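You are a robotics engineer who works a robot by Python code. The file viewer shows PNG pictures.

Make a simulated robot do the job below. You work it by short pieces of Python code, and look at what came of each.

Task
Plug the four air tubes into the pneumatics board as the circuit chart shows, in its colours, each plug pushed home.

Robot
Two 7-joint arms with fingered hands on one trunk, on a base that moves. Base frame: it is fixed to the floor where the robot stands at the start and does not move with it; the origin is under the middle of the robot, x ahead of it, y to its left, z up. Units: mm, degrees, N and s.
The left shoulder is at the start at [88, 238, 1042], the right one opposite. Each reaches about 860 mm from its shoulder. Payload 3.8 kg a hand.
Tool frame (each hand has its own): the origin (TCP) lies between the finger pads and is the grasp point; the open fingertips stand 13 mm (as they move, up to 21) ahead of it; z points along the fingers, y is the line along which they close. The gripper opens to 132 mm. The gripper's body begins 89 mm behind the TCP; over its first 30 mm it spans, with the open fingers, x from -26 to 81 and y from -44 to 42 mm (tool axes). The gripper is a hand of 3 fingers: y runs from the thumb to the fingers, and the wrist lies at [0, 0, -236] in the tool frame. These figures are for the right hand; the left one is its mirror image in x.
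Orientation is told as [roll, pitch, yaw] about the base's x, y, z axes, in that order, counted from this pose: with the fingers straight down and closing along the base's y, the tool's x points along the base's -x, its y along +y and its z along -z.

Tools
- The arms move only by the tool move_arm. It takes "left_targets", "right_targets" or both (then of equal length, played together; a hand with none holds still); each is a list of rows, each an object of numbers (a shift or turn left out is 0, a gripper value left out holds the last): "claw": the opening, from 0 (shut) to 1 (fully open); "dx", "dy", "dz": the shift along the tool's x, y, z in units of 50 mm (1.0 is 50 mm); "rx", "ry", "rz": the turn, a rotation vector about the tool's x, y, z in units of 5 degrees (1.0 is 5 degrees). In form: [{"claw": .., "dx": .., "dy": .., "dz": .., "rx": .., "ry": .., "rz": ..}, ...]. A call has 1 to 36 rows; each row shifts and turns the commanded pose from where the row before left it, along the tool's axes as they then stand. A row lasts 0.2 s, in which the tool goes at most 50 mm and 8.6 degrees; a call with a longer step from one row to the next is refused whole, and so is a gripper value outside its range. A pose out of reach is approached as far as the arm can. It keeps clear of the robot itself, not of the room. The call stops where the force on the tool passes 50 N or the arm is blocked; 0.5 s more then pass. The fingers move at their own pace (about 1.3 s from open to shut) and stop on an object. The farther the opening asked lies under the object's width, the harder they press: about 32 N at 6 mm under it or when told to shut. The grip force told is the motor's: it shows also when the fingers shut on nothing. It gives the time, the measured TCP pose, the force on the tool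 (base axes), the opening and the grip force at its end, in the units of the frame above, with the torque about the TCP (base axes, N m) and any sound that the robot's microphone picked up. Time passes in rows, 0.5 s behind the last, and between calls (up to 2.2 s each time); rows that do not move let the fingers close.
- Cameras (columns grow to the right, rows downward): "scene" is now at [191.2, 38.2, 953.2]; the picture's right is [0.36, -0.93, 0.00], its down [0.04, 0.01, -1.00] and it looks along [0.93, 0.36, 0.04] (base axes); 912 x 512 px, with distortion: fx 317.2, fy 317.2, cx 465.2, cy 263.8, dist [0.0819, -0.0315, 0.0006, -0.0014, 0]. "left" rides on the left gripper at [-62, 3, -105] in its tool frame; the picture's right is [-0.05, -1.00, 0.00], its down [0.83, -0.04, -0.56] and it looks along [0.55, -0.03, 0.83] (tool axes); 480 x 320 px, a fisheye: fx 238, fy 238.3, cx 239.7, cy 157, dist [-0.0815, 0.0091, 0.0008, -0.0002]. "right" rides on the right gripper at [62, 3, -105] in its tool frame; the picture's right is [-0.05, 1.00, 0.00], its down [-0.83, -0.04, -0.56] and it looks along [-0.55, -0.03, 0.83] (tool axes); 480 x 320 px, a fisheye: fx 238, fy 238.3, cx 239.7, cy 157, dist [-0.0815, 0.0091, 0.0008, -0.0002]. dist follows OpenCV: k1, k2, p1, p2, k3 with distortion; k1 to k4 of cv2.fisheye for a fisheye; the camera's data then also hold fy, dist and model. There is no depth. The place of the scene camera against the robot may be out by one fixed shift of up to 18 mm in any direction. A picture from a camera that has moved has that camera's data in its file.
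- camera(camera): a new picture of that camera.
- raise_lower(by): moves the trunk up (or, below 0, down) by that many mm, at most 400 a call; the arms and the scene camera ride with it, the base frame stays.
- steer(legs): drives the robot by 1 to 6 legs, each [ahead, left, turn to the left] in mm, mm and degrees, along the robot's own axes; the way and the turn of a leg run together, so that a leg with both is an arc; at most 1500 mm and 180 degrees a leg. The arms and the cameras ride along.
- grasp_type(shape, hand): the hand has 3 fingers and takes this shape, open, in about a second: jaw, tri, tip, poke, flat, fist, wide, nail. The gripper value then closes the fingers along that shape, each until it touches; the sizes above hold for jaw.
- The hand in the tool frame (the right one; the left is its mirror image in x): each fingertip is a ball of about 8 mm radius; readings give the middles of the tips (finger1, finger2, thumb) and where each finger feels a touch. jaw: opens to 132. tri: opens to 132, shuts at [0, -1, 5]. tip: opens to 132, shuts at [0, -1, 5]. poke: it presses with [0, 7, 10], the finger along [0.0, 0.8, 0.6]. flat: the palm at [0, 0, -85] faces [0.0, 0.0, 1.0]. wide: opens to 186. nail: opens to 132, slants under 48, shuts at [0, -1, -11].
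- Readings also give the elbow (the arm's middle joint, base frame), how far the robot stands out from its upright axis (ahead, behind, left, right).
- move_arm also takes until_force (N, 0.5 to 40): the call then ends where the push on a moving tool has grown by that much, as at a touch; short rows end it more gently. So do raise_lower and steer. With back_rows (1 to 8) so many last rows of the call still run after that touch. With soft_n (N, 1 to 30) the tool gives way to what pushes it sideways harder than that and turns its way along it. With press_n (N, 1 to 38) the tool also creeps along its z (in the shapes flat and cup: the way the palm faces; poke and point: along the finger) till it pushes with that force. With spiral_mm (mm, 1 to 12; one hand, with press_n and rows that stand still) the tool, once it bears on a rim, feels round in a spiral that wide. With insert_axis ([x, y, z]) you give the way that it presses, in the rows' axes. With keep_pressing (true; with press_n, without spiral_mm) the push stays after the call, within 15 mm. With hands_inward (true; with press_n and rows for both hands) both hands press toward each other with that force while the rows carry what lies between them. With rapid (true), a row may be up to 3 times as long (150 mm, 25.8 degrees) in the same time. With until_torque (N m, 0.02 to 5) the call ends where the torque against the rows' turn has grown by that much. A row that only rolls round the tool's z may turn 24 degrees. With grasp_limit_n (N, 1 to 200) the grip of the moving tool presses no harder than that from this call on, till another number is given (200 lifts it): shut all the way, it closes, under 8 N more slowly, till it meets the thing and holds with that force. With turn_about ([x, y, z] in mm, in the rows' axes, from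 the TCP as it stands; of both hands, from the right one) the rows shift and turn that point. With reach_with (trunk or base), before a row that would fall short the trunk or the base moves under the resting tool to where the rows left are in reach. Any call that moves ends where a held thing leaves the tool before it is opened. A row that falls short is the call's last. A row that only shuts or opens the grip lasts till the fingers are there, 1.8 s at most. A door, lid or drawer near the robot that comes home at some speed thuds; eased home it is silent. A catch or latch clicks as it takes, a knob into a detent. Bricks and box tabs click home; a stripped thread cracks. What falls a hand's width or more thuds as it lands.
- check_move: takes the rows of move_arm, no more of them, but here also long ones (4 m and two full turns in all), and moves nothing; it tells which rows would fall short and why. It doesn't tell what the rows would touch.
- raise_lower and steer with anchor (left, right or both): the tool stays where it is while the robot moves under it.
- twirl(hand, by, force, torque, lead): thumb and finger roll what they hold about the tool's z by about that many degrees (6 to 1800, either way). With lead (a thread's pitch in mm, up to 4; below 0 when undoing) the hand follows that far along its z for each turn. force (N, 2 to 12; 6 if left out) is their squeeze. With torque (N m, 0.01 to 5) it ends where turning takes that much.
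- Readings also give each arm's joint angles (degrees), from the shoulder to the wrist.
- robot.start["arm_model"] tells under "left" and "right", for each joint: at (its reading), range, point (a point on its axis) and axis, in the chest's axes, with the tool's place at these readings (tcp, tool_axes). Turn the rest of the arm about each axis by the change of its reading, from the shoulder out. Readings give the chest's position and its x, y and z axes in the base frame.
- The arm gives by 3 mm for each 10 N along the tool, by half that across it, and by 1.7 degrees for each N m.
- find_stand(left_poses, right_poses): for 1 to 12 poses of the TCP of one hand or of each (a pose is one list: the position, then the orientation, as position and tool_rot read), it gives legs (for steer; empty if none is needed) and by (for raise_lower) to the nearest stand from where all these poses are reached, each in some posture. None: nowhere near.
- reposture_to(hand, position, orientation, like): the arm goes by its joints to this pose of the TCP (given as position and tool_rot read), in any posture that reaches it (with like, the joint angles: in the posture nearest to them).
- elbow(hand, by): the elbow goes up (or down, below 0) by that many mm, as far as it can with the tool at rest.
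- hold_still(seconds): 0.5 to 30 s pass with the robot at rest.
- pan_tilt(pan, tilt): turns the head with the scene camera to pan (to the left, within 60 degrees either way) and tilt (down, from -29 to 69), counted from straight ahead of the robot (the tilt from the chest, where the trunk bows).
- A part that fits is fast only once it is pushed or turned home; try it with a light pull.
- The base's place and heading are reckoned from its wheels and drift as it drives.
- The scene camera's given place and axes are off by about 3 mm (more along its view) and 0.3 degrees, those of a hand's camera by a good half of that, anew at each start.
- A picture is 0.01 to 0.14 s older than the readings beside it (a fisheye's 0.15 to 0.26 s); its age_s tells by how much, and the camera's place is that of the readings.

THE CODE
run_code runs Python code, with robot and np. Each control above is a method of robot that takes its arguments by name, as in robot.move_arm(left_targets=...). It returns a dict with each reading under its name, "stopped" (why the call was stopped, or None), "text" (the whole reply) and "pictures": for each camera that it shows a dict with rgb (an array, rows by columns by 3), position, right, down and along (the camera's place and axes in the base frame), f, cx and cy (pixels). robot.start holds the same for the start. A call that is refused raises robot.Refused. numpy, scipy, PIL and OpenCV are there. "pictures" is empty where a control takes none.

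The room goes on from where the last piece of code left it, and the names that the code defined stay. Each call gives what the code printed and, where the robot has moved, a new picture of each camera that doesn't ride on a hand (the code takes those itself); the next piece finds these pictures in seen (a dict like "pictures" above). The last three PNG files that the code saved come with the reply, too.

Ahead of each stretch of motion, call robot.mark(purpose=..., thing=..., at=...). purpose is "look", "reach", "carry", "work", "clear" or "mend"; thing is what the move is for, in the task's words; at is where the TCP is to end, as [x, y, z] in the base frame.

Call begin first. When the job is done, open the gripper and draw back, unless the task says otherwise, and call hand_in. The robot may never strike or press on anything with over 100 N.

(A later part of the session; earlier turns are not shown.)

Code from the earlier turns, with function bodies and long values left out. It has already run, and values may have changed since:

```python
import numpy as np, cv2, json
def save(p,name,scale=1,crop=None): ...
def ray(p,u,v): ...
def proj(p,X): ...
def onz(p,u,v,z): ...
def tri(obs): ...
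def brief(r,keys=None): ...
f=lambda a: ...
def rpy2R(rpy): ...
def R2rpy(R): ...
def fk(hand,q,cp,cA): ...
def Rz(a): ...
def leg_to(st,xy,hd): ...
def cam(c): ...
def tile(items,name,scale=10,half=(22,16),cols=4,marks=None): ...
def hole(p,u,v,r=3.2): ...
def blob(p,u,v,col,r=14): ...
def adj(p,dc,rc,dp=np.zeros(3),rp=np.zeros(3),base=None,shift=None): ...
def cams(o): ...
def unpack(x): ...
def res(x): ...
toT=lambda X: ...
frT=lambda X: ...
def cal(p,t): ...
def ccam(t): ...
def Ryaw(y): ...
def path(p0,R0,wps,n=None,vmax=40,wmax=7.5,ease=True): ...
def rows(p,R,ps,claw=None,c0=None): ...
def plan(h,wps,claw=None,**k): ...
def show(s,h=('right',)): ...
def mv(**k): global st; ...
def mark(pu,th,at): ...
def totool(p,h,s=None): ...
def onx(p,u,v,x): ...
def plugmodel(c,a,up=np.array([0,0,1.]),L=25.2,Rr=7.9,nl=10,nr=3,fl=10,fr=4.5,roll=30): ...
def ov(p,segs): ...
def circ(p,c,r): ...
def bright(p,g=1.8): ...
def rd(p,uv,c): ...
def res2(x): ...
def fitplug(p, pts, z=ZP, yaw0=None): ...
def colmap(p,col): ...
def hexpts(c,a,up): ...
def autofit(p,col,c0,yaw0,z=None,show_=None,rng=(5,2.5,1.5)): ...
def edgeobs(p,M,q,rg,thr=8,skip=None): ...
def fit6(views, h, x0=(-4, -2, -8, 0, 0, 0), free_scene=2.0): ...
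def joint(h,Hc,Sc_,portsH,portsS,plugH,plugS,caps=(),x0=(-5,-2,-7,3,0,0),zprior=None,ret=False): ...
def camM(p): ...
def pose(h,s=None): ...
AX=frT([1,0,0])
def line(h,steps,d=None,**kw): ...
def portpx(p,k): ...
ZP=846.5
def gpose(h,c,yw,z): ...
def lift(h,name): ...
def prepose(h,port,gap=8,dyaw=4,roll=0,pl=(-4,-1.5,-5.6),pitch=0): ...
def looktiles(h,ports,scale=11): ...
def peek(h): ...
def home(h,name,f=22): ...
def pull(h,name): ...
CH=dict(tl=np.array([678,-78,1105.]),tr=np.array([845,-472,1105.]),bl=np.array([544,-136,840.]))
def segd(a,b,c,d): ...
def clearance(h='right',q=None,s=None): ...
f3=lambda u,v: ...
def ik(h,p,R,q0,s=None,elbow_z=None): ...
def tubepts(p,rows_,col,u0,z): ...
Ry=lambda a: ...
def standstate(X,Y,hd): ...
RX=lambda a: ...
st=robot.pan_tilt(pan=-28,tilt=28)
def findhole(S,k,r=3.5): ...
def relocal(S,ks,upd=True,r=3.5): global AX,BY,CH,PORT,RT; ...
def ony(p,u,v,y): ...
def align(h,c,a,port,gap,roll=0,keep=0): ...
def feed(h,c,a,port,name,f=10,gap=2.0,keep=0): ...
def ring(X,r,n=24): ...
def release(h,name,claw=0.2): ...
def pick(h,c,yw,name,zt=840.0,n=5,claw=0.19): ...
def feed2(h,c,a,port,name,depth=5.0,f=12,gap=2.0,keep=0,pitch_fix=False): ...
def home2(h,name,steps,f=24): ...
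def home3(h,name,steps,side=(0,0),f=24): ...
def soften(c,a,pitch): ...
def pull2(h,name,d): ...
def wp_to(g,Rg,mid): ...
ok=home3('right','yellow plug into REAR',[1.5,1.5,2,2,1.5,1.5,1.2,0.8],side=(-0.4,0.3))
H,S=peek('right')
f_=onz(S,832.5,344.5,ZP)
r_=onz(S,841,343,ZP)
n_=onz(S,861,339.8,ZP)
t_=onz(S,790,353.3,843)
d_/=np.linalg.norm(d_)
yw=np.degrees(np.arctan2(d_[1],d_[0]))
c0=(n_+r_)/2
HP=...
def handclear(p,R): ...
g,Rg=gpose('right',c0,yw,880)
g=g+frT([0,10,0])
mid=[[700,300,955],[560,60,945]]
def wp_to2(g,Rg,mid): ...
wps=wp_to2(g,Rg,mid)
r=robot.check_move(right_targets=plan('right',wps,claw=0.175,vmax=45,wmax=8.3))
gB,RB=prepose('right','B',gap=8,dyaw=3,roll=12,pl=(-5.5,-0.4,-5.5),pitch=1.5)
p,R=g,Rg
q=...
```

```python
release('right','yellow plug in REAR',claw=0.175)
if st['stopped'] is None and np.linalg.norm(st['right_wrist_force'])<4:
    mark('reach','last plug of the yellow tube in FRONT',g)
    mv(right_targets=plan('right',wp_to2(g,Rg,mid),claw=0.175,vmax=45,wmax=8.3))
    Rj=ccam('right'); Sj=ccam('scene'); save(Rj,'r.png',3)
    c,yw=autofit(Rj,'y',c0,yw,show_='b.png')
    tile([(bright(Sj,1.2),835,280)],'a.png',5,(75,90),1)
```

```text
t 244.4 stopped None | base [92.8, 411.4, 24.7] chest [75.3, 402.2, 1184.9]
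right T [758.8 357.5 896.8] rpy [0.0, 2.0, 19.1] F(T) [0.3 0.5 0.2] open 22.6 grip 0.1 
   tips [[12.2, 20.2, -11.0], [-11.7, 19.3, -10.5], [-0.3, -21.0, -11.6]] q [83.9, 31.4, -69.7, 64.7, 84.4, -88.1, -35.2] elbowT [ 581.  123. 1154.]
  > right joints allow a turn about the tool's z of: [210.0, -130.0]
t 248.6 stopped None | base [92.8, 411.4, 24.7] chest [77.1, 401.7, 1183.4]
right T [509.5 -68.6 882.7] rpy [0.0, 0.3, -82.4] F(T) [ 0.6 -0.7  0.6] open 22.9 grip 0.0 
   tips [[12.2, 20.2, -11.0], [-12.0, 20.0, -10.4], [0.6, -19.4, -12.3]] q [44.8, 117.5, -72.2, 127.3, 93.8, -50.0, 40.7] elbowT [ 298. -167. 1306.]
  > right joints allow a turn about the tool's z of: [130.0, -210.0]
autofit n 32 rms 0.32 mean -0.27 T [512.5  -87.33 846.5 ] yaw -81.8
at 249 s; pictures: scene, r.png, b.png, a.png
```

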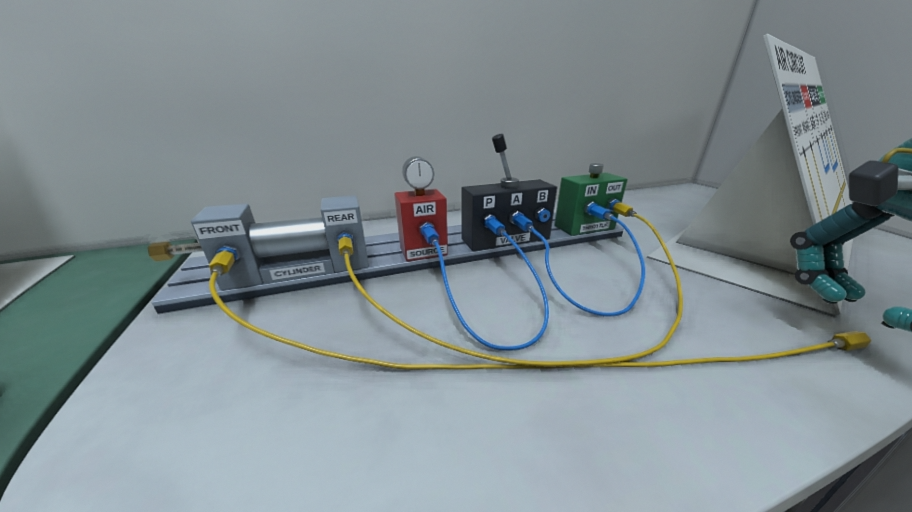

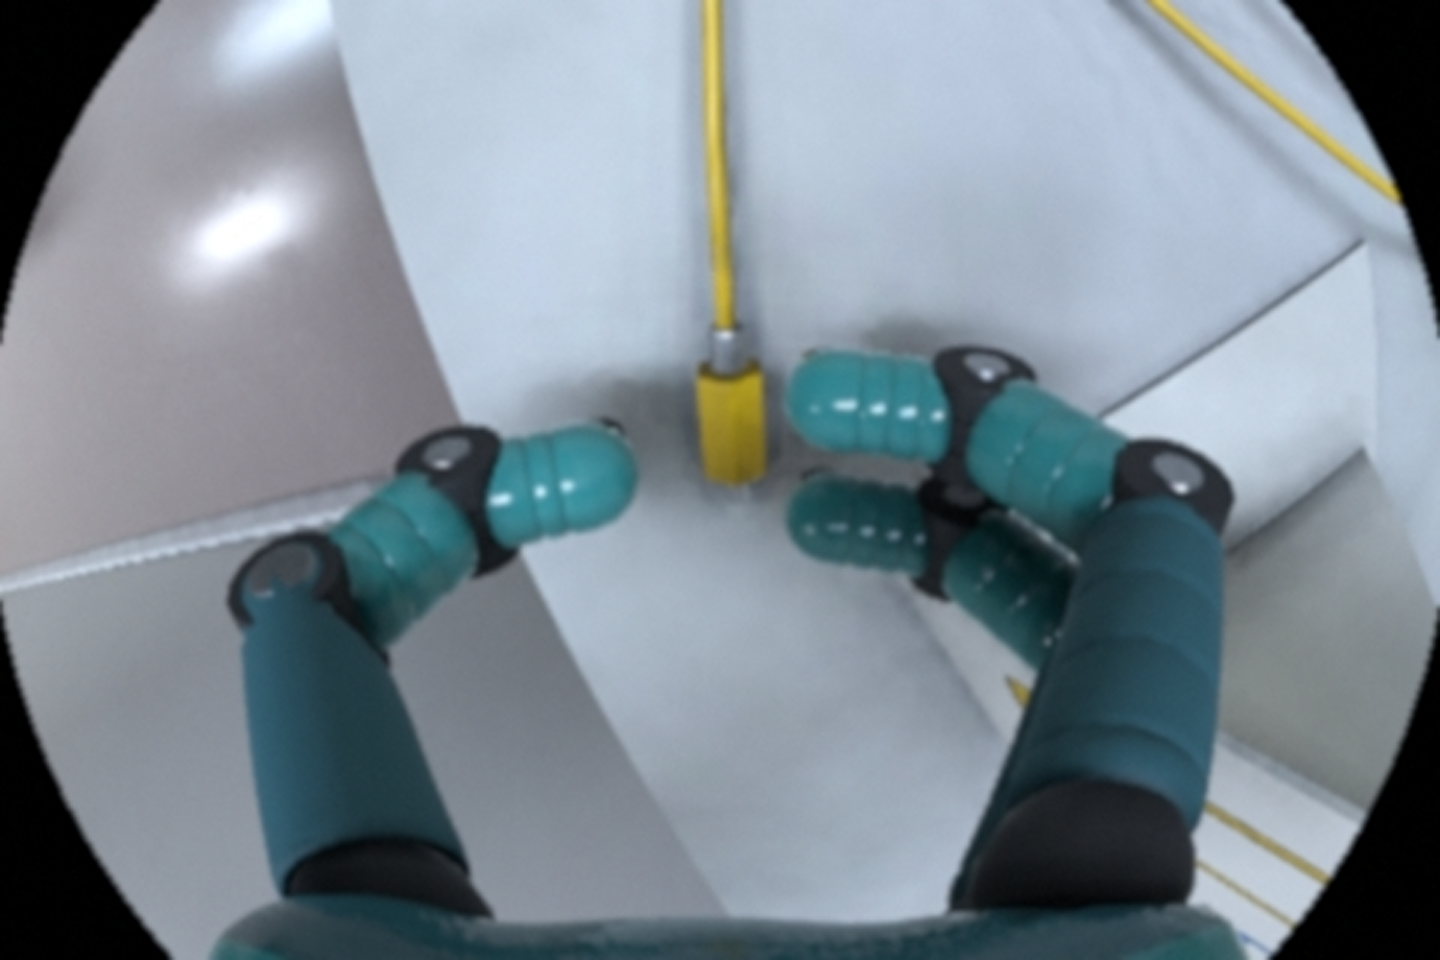

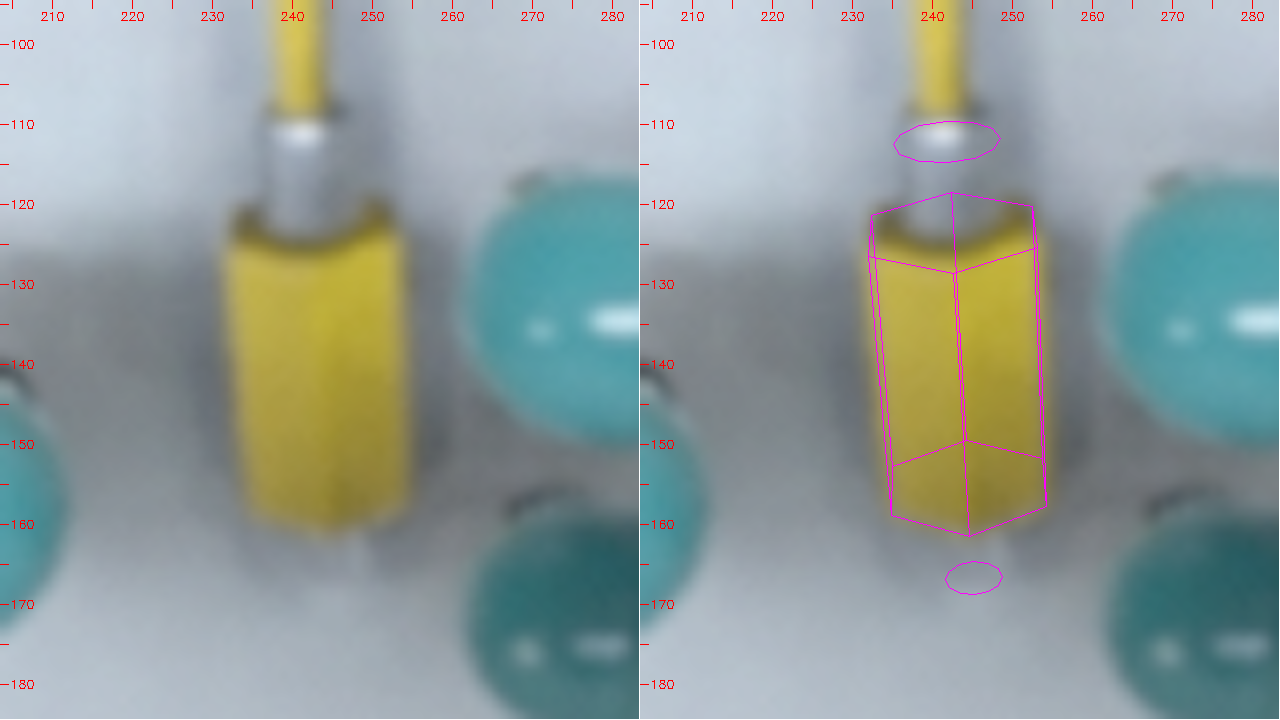

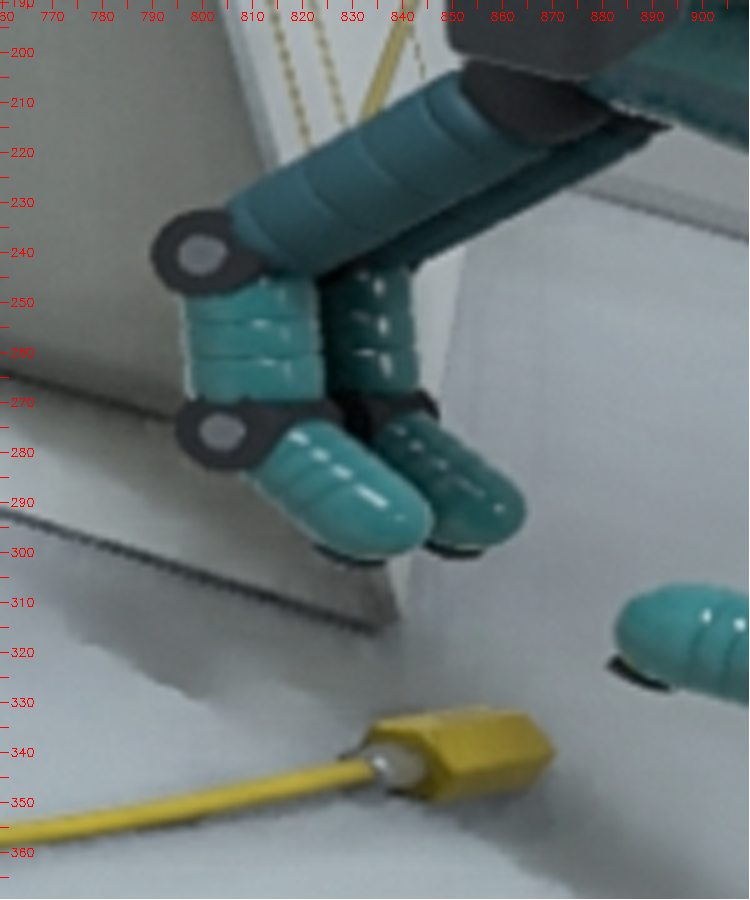

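```python
for u,v in [(367,138),(410,110),(455,80),(297,196),(315,222),(333,249),(410,185),(455,149)]: print((u,v),toT(onz(Rj,u,v,840.5)).round())
for t in np.linspace(0,0.6,7): 
    P=frT(CH['bl']+(CH['tl']-CH['bl'])*t); print(round(t,1),toT(P).round(),proj(Rj,P).round())
g,Rg=gpose('right',c,yw,838); p,R=pose('right')
for u in np.linspace(0,1,5): print(handclear(p+(g-p)*u,Rg))
```

```text
(367, 138) [ 610. -108.  840.]
(410, 110) [656. -88. 840.]
(455, 80) [726. -61. 840.]
(297, 196) [ 546. -154.  840.]
(315, 222) [ 564. -196.  840.]
(333, 249) [ 589. -258.  840.]
(410, 185) [ 679. -178.  840.]
(455, 149) [ 753. -145.  840.]
0.0 [ 546. -134.  840.] [295. 178.]
0.1 [ 559. -128.  866.] [319. 191.]
0.2 [ 572. -121.  893.] [348. 207.]
0.3 [ 585. -115.  919.] [382. 226.]
0.4 [ 599. -109.  946.] [421. 248.]
0.5 [ 612. -102.  972.] [459. 270.]
0.6 [625. -96. 999.] [495. 291.]
(np.float64(20.6), ((-12, 60, -44), 10))
(np.float64(16.5), ((-12, 60, -44), 10))
(np.float64(13.0), ((-12, 60, -44), 10))
(np.float64(9.7), ((-12, 60, -44), 10))
(np.float64(6.3), ((-12, 60, -44), 10))
at 249 s; pictures: none, as the robot has not moved
```

```python
g,Rg=gpose('right',c,yw+3.5,838); print(handclear(g,Rg))
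pick('right',c+frT([0,0.8,0]),yw+3.5,'last plug of the yellow tube in FRONT',claw=0.175)
print(st['right_opening'],st.get('right_touch'))
lift('right','last plug of the yellow tube in FRONT')
H=ccam('right'); tile([(bright(H,1.3),235,165)],'a.png',8,(40,52),1)
```

```text
(np.float64(9.2), ((-12, 60, -44), 10))
t 250.0 stopped None | base [92.8, 411.4, 24.7] chest [77.1, 401.7, 1183.4]
right T [511.9 -82.1 840.7] rpy [0.1, -0.3, -78.2] F(T) [ 0.2 -0.1  0.2] open 22.9 grip 0.1 
   tips [[12.2, 20.2, -11.0], [-12.0, 20.0, -10.4], [0.6, -19.4, -12.3]] q [41.3, 112.2, -74.7, 122.9, 88.3, -46.0, 37.9] elbowT [ 319. -173. 1284.]
  > right joints allow a turn about the tool's z of: [130.0, -210.0]
t 251.0 stopped None | base [92.8, 411.4, 24.7] chest [77.0, 401.8, 1183.4]
right T [513.5 -82.2 835.9] rpy [0.1, -0.3, -78.2] F(T) [-1.   0.7  3.2] open 23.1 grip 0.1 
   tips [[12.2, 20.2, -11.0], [-12.0, 18.8, -11.3], [0.6, -19.4, -12.3]] q [41.1, 111.9, -74.7, 122.6, 87.8, -45.8, 38.2] elbowT [ 319. -176. 1283.]
  > left_mean force: [-0.09, 0.09, -0.28]
  > right_mean force: [-0.19, 0.01, 0.88]
  > right_touch: [-, [-9.7, 15.5, -2.6], [-0.5, -19.3, -2.8]]
  > right joints allow a turn about the tool's z of: [130.0, -210.0]
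t 252.1 stopped None | base [92.8, 411.4, 24.7] chest [77.1, 401.8, 1183.4]
right T [512.6 -81.9 836.8] rpy [0.1, -0.3, -78.2] F(T) [0.5 0.  1.8] open 13.3 grip 4.9 
   tips [[12.2, 14.0, -10.6], [-11.2, 12.2, -11.2], [-0.4, -16.2, -12.9]] q [41.0, 111.8, -74.8, 122.6, 87.8, -45.7, 38.2] elbowT [ 319. -172. 1281.]
  > left_mean force: [0.11, 0.18, -0.02]
  > right_mean force: [0.26, -0.01, 2.4]
  > right_touch: [[10.8, 10.2, -6.7], [-11.2, 9.9, -7.1], [-0.9, -9.1, -10.4]]
  > right joints allow a turn about the tool's z of: [130.0, -210.0]
13.3 [[10.8, 10.2, -6.7], [-11.2, 9.9, -7.1], [-0.9, -9.1, -10.4]]
t 253.6 stopped None | base [92.8, 411.4, 24.7] chest [77.1, 401.7, 1183.4]
right T [511.4 -81.4 843.9] rpy [0.1, -0.3, -78.2] F(T) [ 0.4  1.1 -0.2] open 10.4 grip 3.4 
   tips [[12.0, 13.5, -11.1], [-12.1, 11.8, -11.4], [-0.1, -15.2, -11.8]] q [41.3, 113.1, -74.4, 123.3, 88.9, -46.1, 37.5] elbowT [ 314. -172. 1289.]
  > right_touch: [[8.3, 6.6, -10.7], [-10.4, 5.6, -10.3], [-1.5, -8.3, -9.2]]
  > right joints allow a turn about the tool's z of: [130.0, -210.0]
t 254.5 stopped None | base [92.8, 411.4, 24.7] chest [77.1, 401.7, 1183.4]
right T [512.1 -81.5 859.6] rpy [0.1, -0.3, -78.2] F(T) [ 0.3  0.9 -0.4] open 9.5 grip 9.9 
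   tips [[11.8, 13.0, -10.5], [-12.1, 11.8, -11.4], [-0.3, -14.2, -12.0]] q [42.2, 115.3, -73.3, 124.4, 91.4, -47.4, 36.0] elbowT [ 308. -170. 1300.]
  > right_touch: [[8.2, 7.3, -9.8], [-11.4, 5.6, -9.9], [-0.6, -8.1, -10.5]]
  > right joints allow a turn about the tool's z of: [130.0, -200.0]
at 255 s; pictures: scene, a.png
```

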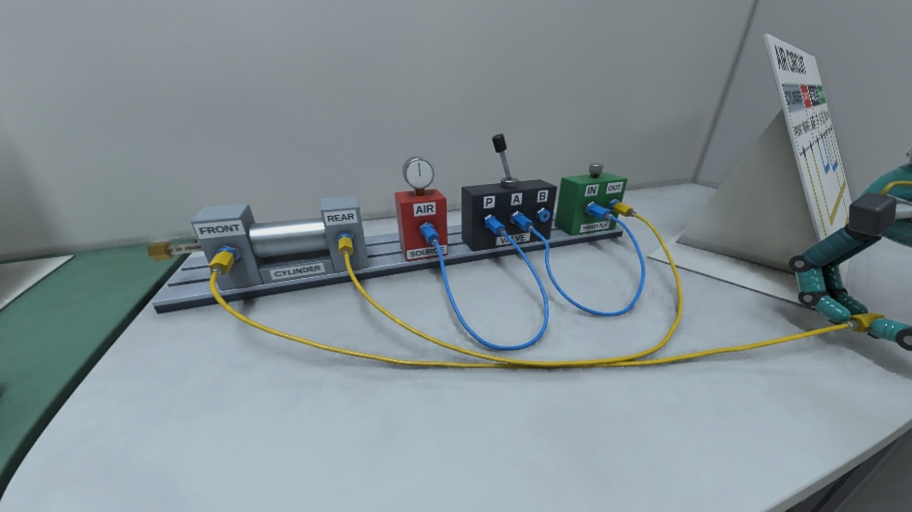

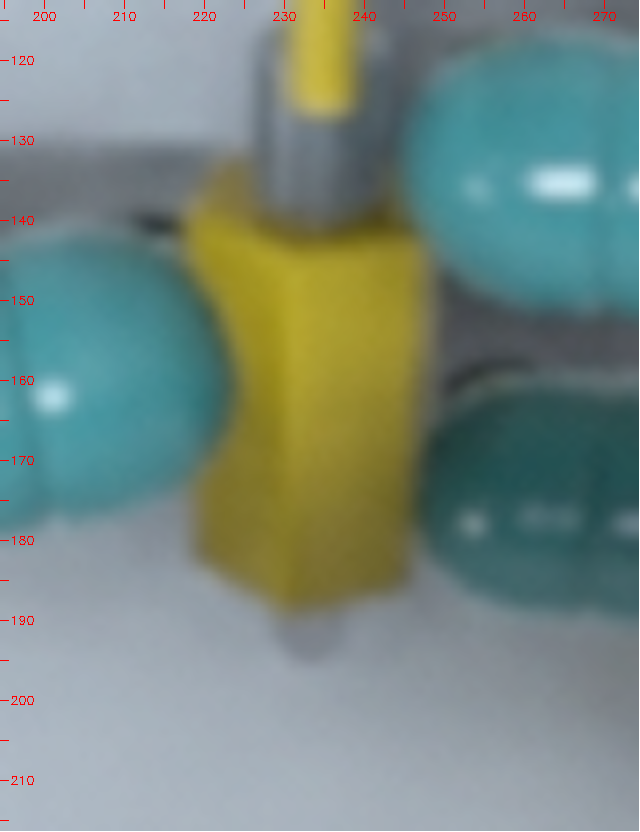

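```python
p,R=pose('right')
gB,RB=prepose('right','B',gap=8,dyaw=3,roll=14,pl=(-4,-0.4,-7),pitch=1)
ps=path(p,R,[(frT([510,-62,885]),R),(frT([530,-20,912]),None),(frT([605,50,928]),None),(gB-AX*40+[0,0,8],RB),(gB,RB)],vmax=35,wmax=8)
for pp,RR in ps: print(toT(pp).round(),R2rpy(RR).round(),handclear(pp,RR)[0])
k=8
mark('carry','last yellow plug to port B',gB)
mv(right_targets=rows(p,R,ps[:k],claw=0.0),grasp_limit_n=28)
H=ccam('right'); tile([(bright(H,1.3),235,165)],'a.png',8,(40,52),1)
```

```text
[510. -76. 870.] [  0.  -0. -78.] 17.1
[511. -60. 886.] [  0.  -0. -77.] 32.0
[517. -45. 899.] [  1.   1. -70.] 49.4
[526. -28. 909.] [  2.   1. -62.] 67.4
[535. -12. 915.] [  3.   2. -55.] 78.0
[548.   4. 919.] [  4.   3. -47.] 76.0
[563.  19. 923.] [  5.   3. -40.] 72.9
[580.  33. 926.] [  6.   3. -32.] 72.3
[597.  45. 928.] [  8.   3. -25.] 75.1
[613.  55. 928.] [  9.   3. -17.] 79.1
[631.  64. 924.] [10.  3. -9.] 71.4
[650.  73. 919.] [11.  2. -2.] 63.7
[670.  79. 913.] [12.  2.  6.] 58.8
[690.  84. 907.] [13.  1. 13.] 58.0
[711.  87. 901.] [14.  0. 20.] 62.3
[736.  88. 896.] [14.  0. 20.] 72.2
[747.  87. 894.] [14.  0. 20.] 77.6
t 256.7 stopped None | base [92.8, 411.4, 24.7] chest [76.8, 401.6, 1183.4]
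right T [578.9  34.1 927.5] rpy [6.7, 3.5, -32.3] F(T) [ 0.8 -0.1  0.2] open 5.9 grip 20.0 
   tips [[11.7, 8.9, -10.6], [-11.5, 10.7, -11.4], [0.7, -12.7, -13.5]] q [52.4, 105.2, -59.8, 125.8, 98.1, -62.1, 2.1] elbowT [ 353. -169. 1267.]
  > right_touch: [[11.7, 4.0, -5.5], [-10.0, 4.7, -8.0], [-2.1, -6.9, -6.6]]
  > right joints allow a turn about the tool's z of: [170.0, -170.0]
at 257 s; pictures: scene, a.png
```

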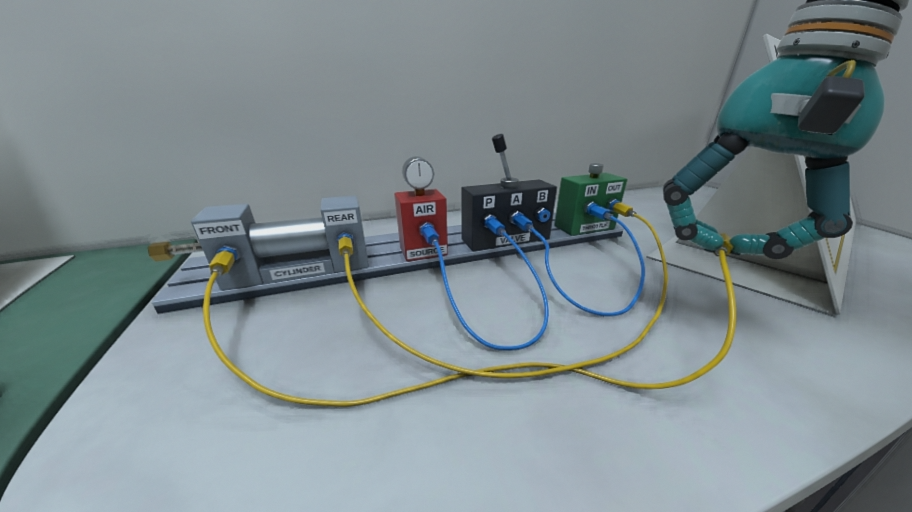

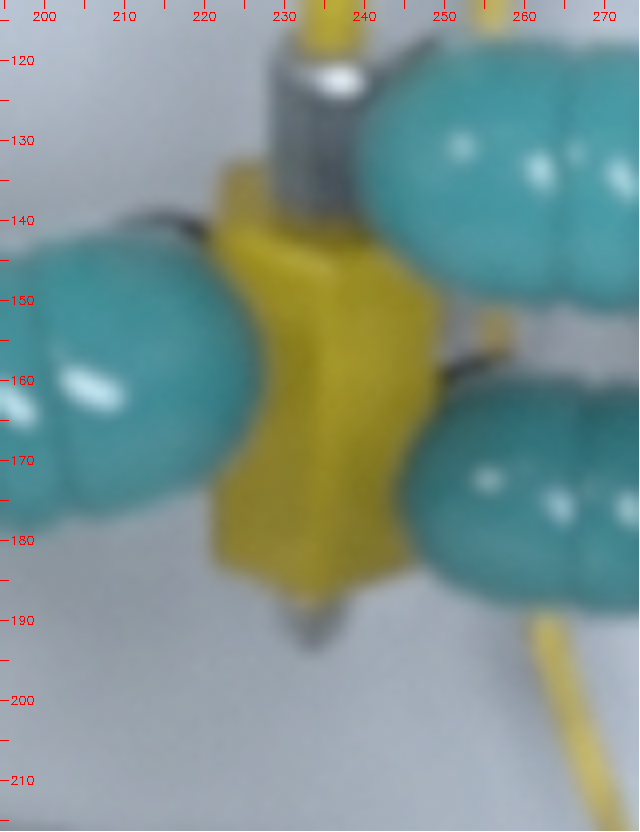

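```python
gB,RB=prepose('right','B',gap=9,dyaw=4,roll=13,pl=(-5,-0.4,-5.6),pitch=1.3)
wps=[(frT([640,68,922]),None),(gB-AX*38+[0,0,8],RB),(gB,RB)]
p,R=pose('right'); q=np.array(st['right_joint angles'])
for (pp,RR) in path(p,R,wps,vmax=35,wmax=8)+[(gB+AX*20,RB)]:
    q,e=ik('right',pp,RR,q); cl=clearance('right',q)[0]
print(cl)
if cl.min()>62:
    mark('carry','last yellow plug to port B',gB)
    mv(right_targets=plan('right',wps,claw=0.0,vmax=35,wmax=8)); print(clearance())
    Ri,Si=looktiles('right',['B','A'])
    tile([(bright(Ri,1.5),235,155),(bright(Si,1.5),*proj(Si,gB+RB@[-5,0,-6]))],'b.png',11,(28,44),2)
```

```text
[185.  67. 141.]
t 259.2 stopped None | base [92.8, 411.4, 24.7] chest [77.3, 401.8, 1183.3]
right T [743.3  89.1 894.9] rpy [13.1, 0.3, 21.1] F(T) [-0.4  0.5 -0.7] open 5.7 grip 21.6 
   tips [[11.7, 8.9, -10.6], [-11.5, 10.7, -11.4], [0.4, -13.3, -11.5]] q [63.2, 72.3, -59.6, 83.7, 98.8, -76.9, -63.9] elbowT [ 486.  -99. 1162.]
  > right_touch: [[13.2, 3.9, -5.1], [-10.5, 5.5, -6.0], [-2.2, -7.3, -7.1]]
  > right joints allow a turn about the tool's z of: [240.0, -100.0]
(array([200.,  69., 128.]), array([ 261.,  132., 1189.]), array([ 485., -101., 1165.]), array([ 749.,   34., 1124.]))
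[744.85  87.35 894.04] [12.88  0.22 21.09]
at 259 s; pictures: scene, a.png, r.png, b.png
```

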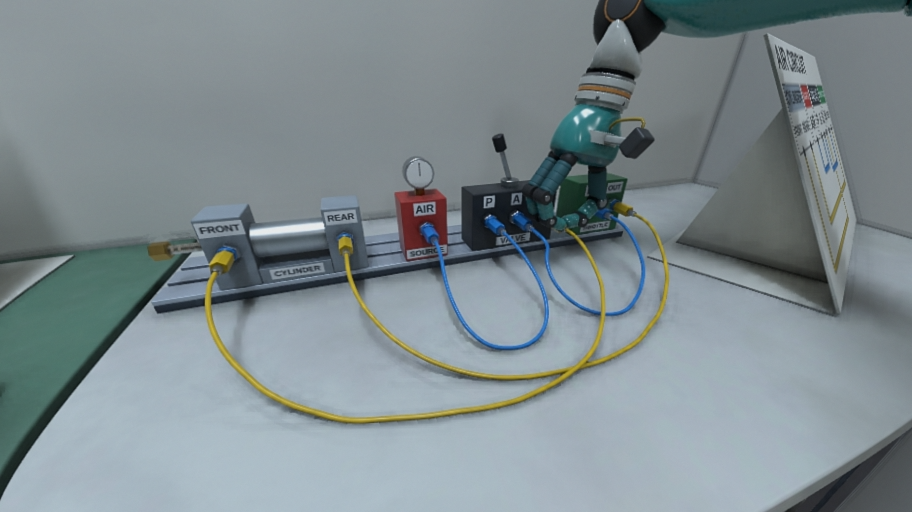

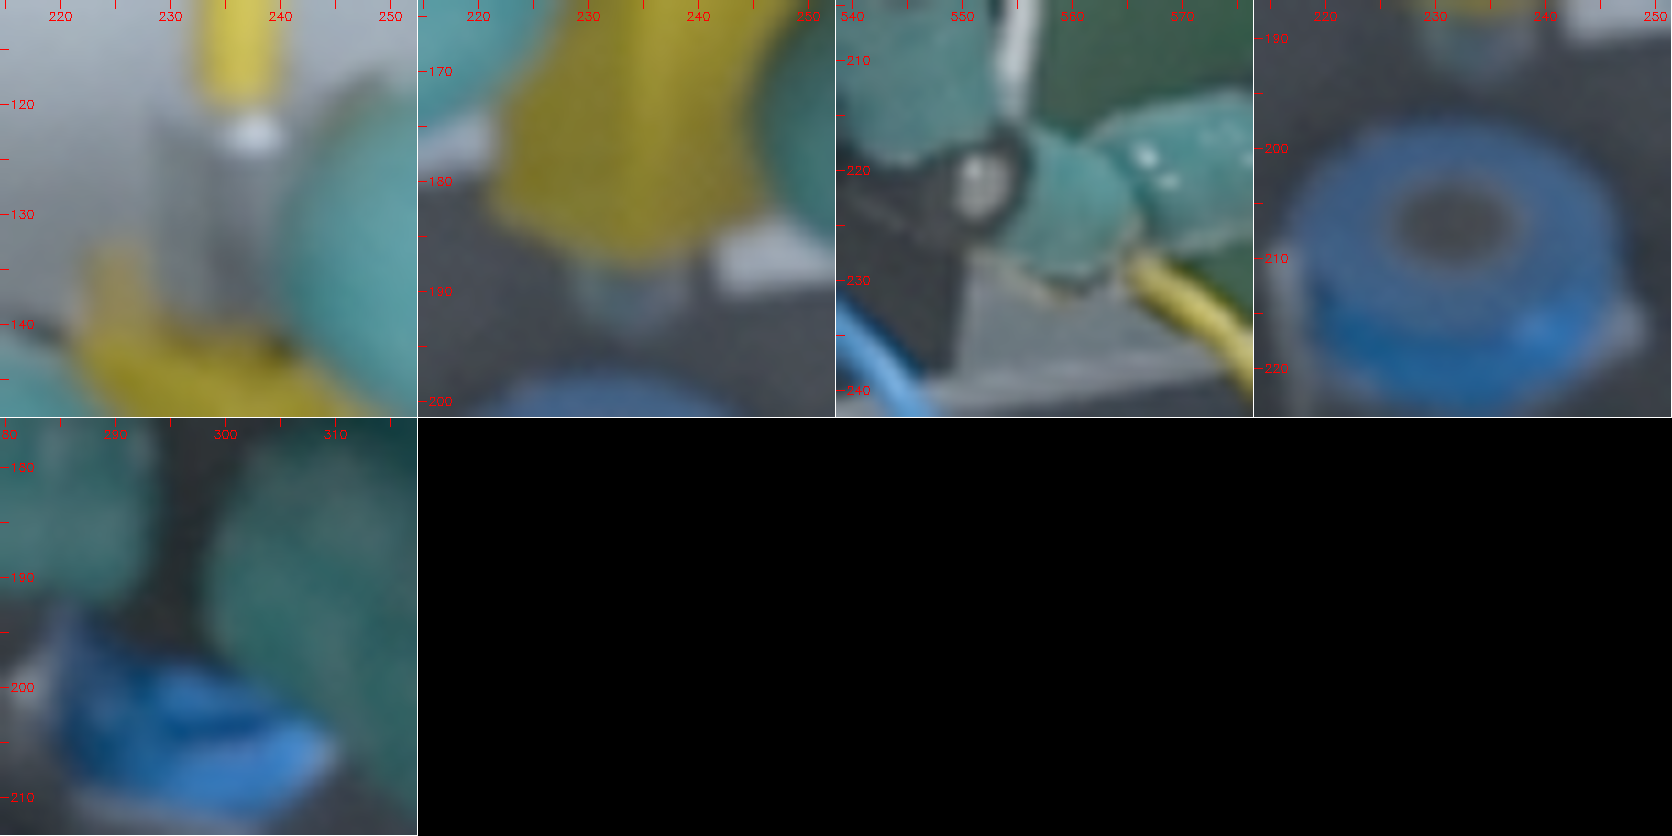

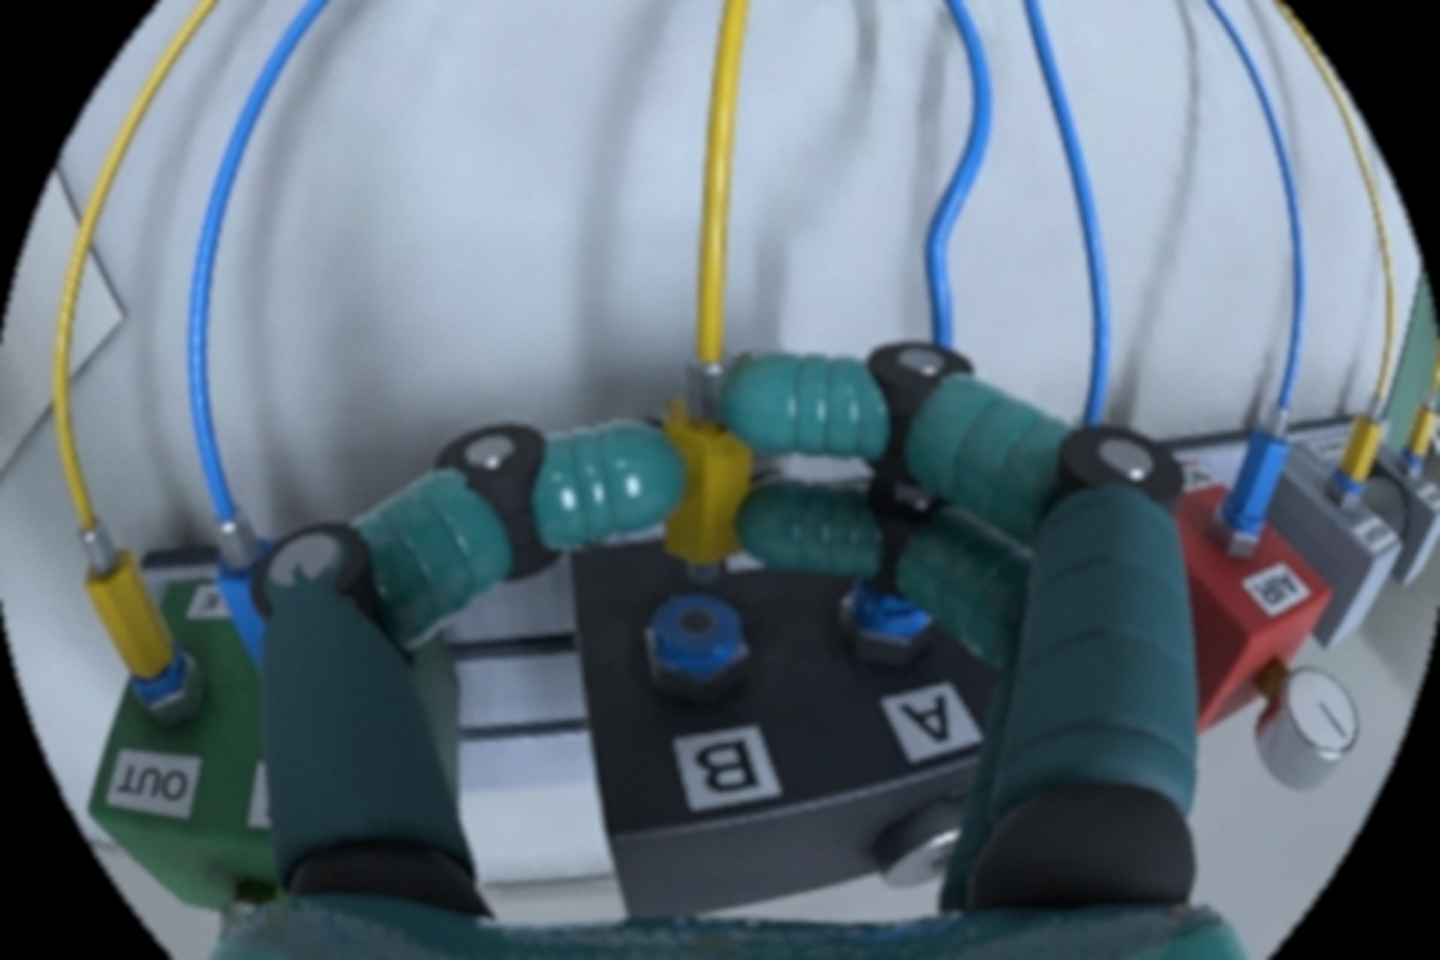

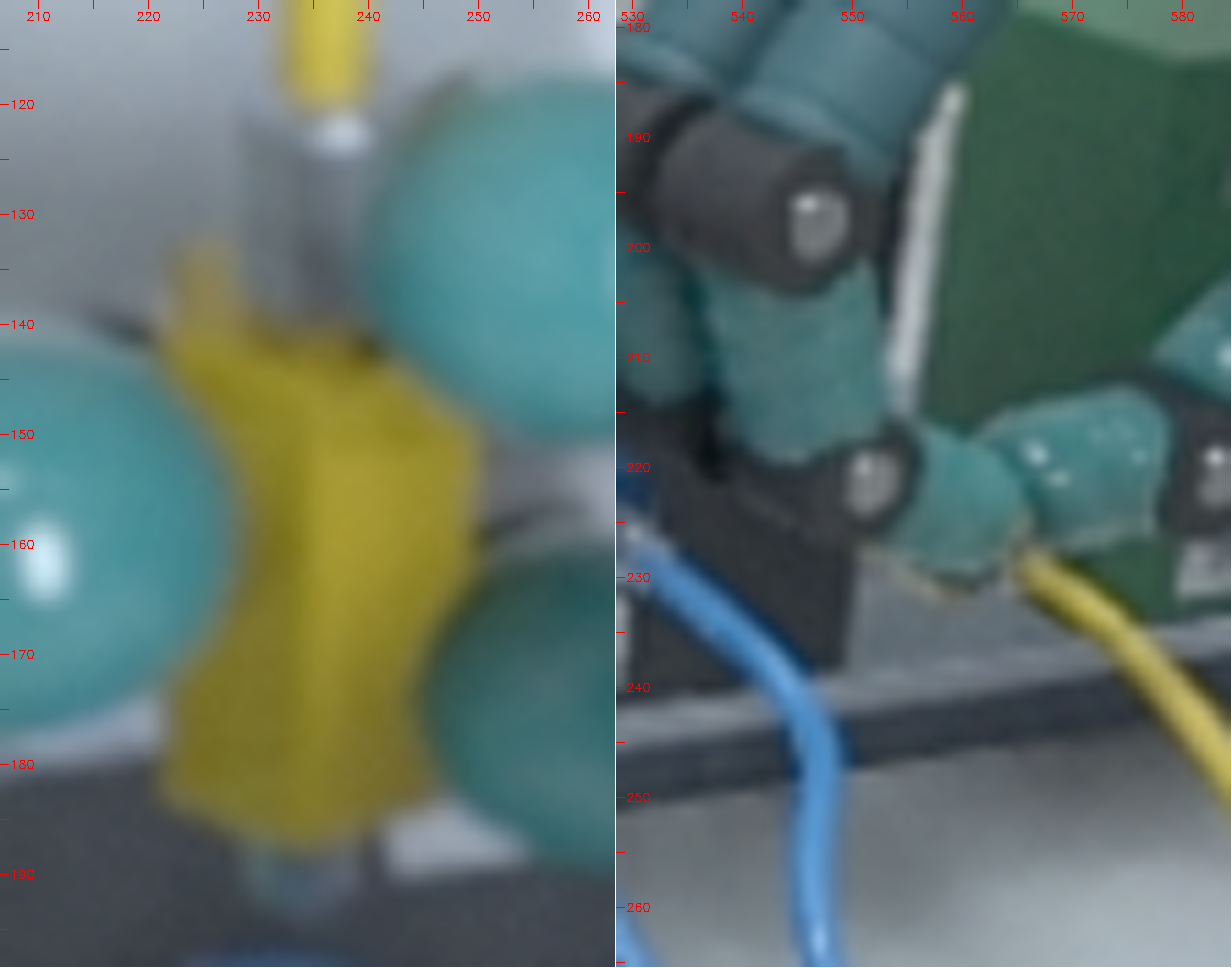

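```python
def shift(A,B,u0,v0,u1,v1):
    a=A['rgb'][v0:v1,u0:u1].mean(2).astype(np.float32); b=B['rgb'][v0:v1,u0:u1].mean(2).astype(np.float32)
    M=np.eye(2,3,dtype=np.float32); cc,M=cv2.findTransformECC(a,b,M,cv2.MOTION_TRANSLATION,(3,100,1e-6)); return M[:,2],cc
sh,cc=shift(Sj,Si,460,180,518,250); print(sh,cc, shift(Sj,Si,390,150,450,262))
Bpx=np.array(findhole(Sj,'B'))+sh; print(Bpx)
tile([(bright(Ri,1.5),306.5,120),(bright(Ri,1.5),375,152.7),(bright(Ri,1.5),162,150.3),(bright(Si,1.5),552,221),(bright(Si,1.5),547,198),(bright(Si,1.5),583,221)],'b.png',12,(15,15),3)
```

```text
[ 0.07 -0.21] 0.9885871388568628 (array([-0.03, -0.22], dtype=float32), 0.9953639002071141)
[544.93 215.57]
at 259 s; pictures: b.png
```

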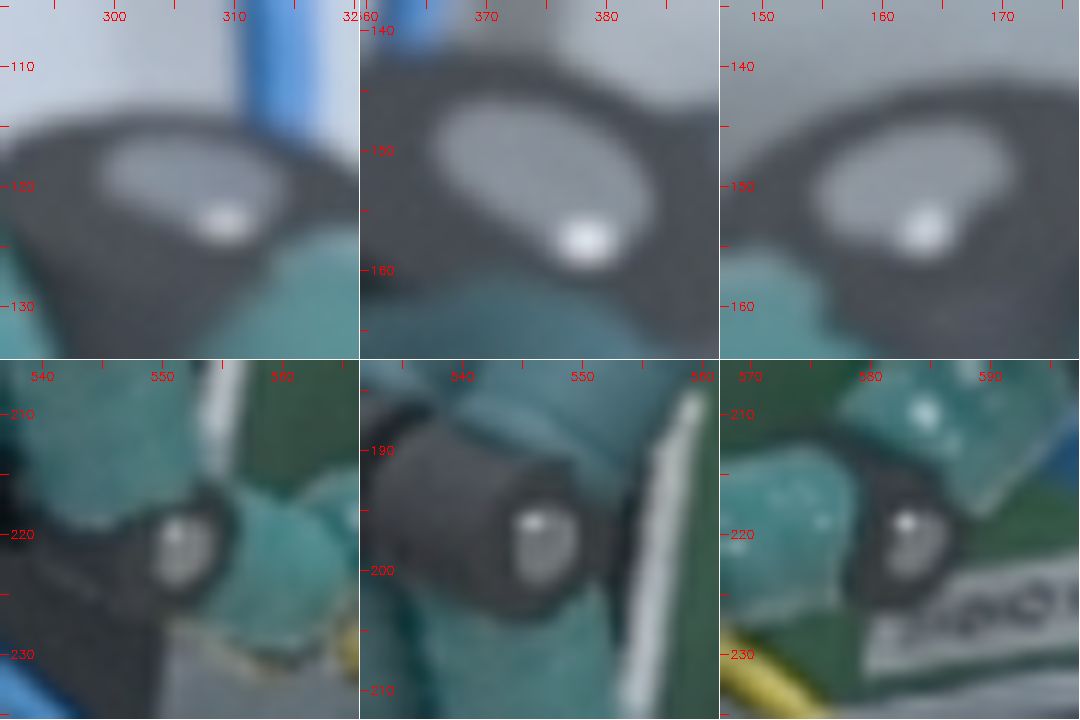

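```python
c,a,PN,x=joint('right',Ri,Si,{'B':(231.6,207.2)},{'B':tuple(Bpx)},
 {(1,90):(233.5,188.6),(1,150):(221,183.3),(1,30):(246.3,183.8),(-1,90):(235.3,143.8),(-1,210):(222.7,132.8),(-1,150):(221,141.8),'fer':(236.2,118.5)},
 {'fer':(565,228.7)},
 caps=[((306.4,119.8),(551.7,221.4)),((374.7,152.4),(547,197.9)),((162.4,150),(583.8,220.6))],x0=(-5,-1,-6,4,0,0),zprior=(-5.8,0.9))
print(toT(PN['B']), toT(c+a*22.5)-toT(PN['B']))
```

```text
cost 8.0 n 47 plug(tool) [-4.94 -0.52 -5.95  5.52 -2.96 -0.19] sd [0.51 0.19 0.68 0.53 1.54 1.67] 
 board [ 0.82 -0.56 -0.02  0.02] [1.4  0.91 1.29 0.49] scene [-2.   -0.23  0.43  0.   -0.03  0.01] scale,fer [0.02 9.26]
 plug T [749.94  85.92 899.7 ] axis T [ 1.   -0.03  0.02] yaw -1.5 pitch 1.4
 caps tool [array([ 19.9,  31.9, -15.1]), array([ 20.6,  51.4, -43.4]), array([  9.4, -32.5, -17.2])]
[782.29  84.18 900.68] [-9.86  1.14 -0.43]
at 259 s; pictures: none, as the robot has not moved
```

```python
c3,a3=soften(c,a,0.5)
feed2('right',c3,a3,PN['B'],'yellow plug into B',pitch_fix=True,gap=2.5,keep=-1.0,depth=5.5)
H,S=peek('right'); print(clearance())
```

```text
[752.14  85.91 894.76] [12.93  0.72 21.58]
t 261.8 stopped stopped in row 10 (right hand): the force on the tool changed by as much as was asked; the commanded pose now lies on the row's line, as far along as the tool got | base [92.9, 411.4, 24.7] chest [76.8, 401.7, 1183.3]
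right T [752.4  85.5 893. ] rpy [12.6, 1.5, 21.5] F(T) [-2.9  0.7 -0.5] open 5.6 grip 28.1 
   tips [[12.2, 9.5, -11.1], [-11.5, 10.7, -11.4], [0.4, -13.3, -11.5]] q [64.3, 70.0, -59.8, 79.4, 98.9, -79.1, -66.0] elbowT [ 494.  -89. 1162.]
  > right_touch: [[12.2, 4.6, -4.9], [-9.8, 5.5, -7.0], [-1.7, -7.0, -7.1]]
  > right joints allow a turn about the tool's z of: [240.0, -100.0]
  > stopped in row 10 (right hand): the force on the tool changed by as much as was asked; the commanded pose now lies on the row's line, as far along as the tool got
[752.65  84.65 892.94] [12.62  1.46 21.41]
(array([190.,  67., 135.]), array([ 261.,  132., 1190.]), array([ 493.,  -92., 1161.]), array([ 762.,   34., 1123.]))
at 262 s; pictures: scene, a.png
```

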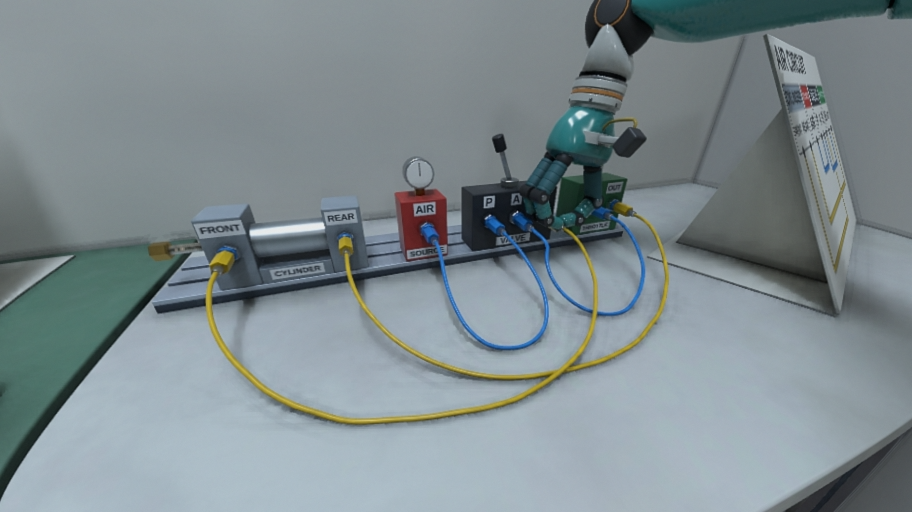

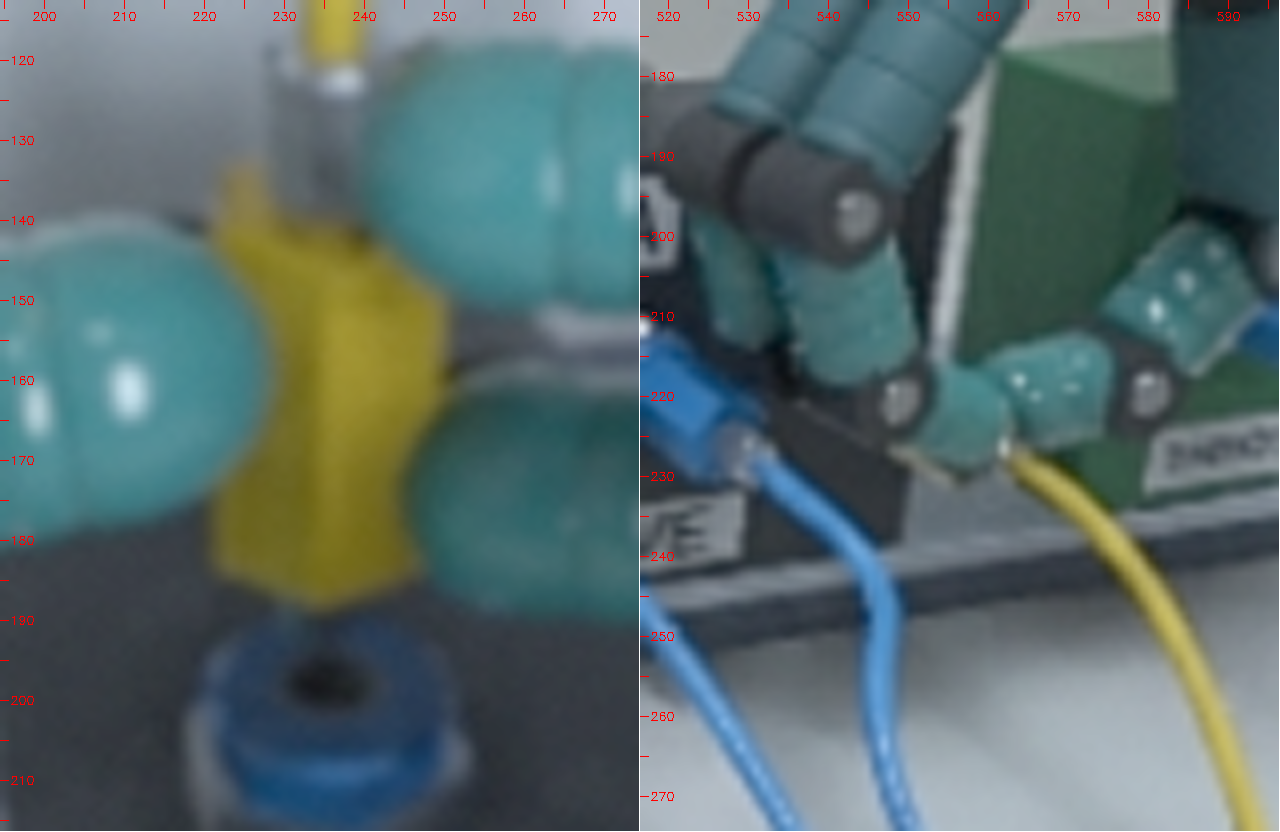

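```python
print([l for l in st['text'].split('\n') if l.startswith('right')])
print(toT(np.array(st['right_moment'])))
tile([(bright(H,1.7),235,155),(bright(H,2.0),235,198)],'a.png',11,(28,44),2)
tile([(bright(H,1.5),306.5,120),(bright(H,1.5),375,152.7),(bright(H,1.5),162,150.3),(bright(S,1.5),549,220),(bright(S,1.5),543,197),(bright(S,1.5),580,219)],'b.png',12,(15,15),3)
save(H,'r.png',3)
print(shift(Sj,S,390,150,450,262), proj(H,PN['B']))
```

```text
['right_position: [697.0, 296.0, 893.0]', 'right_tool_rot: [12.6, 1.5, 21.5]', 'right_wrist_force: [-3.0, -0.2, -0.5]', 'right_moment: [-0.04, -0.02, 0.02]', 'right_opening: 5.6', 'right_finger_force: 28.1', 'right_shape: nail', 'right_fingertips: [[12.2, 9.5, -11.1], [-11.5, 10.7, -11.4], [0.4, -13.3, -11.5]]', 'right_touch: [[12.2, 4.6, -4.9], [-9.8, 5.5, -7.0], [-1.7, -7.0, -7.1]]', 'right_joint angles: [64.3, 70.0, -59.8, 79.4, 98.9, -79.1, -66.0]', 'right_elbow: [498.9, 55.2, 1162.1]', "right joints allow a turn about the tool's z of: [240.0, -100.0]"]
[-0.04 -0.01  0.02]
(array([ 0.  , -0.07], dtype=float32), 0.9985548733578243) [236.52 198.42]
at 262 s; pictures: a.png, b.png, r.png
```

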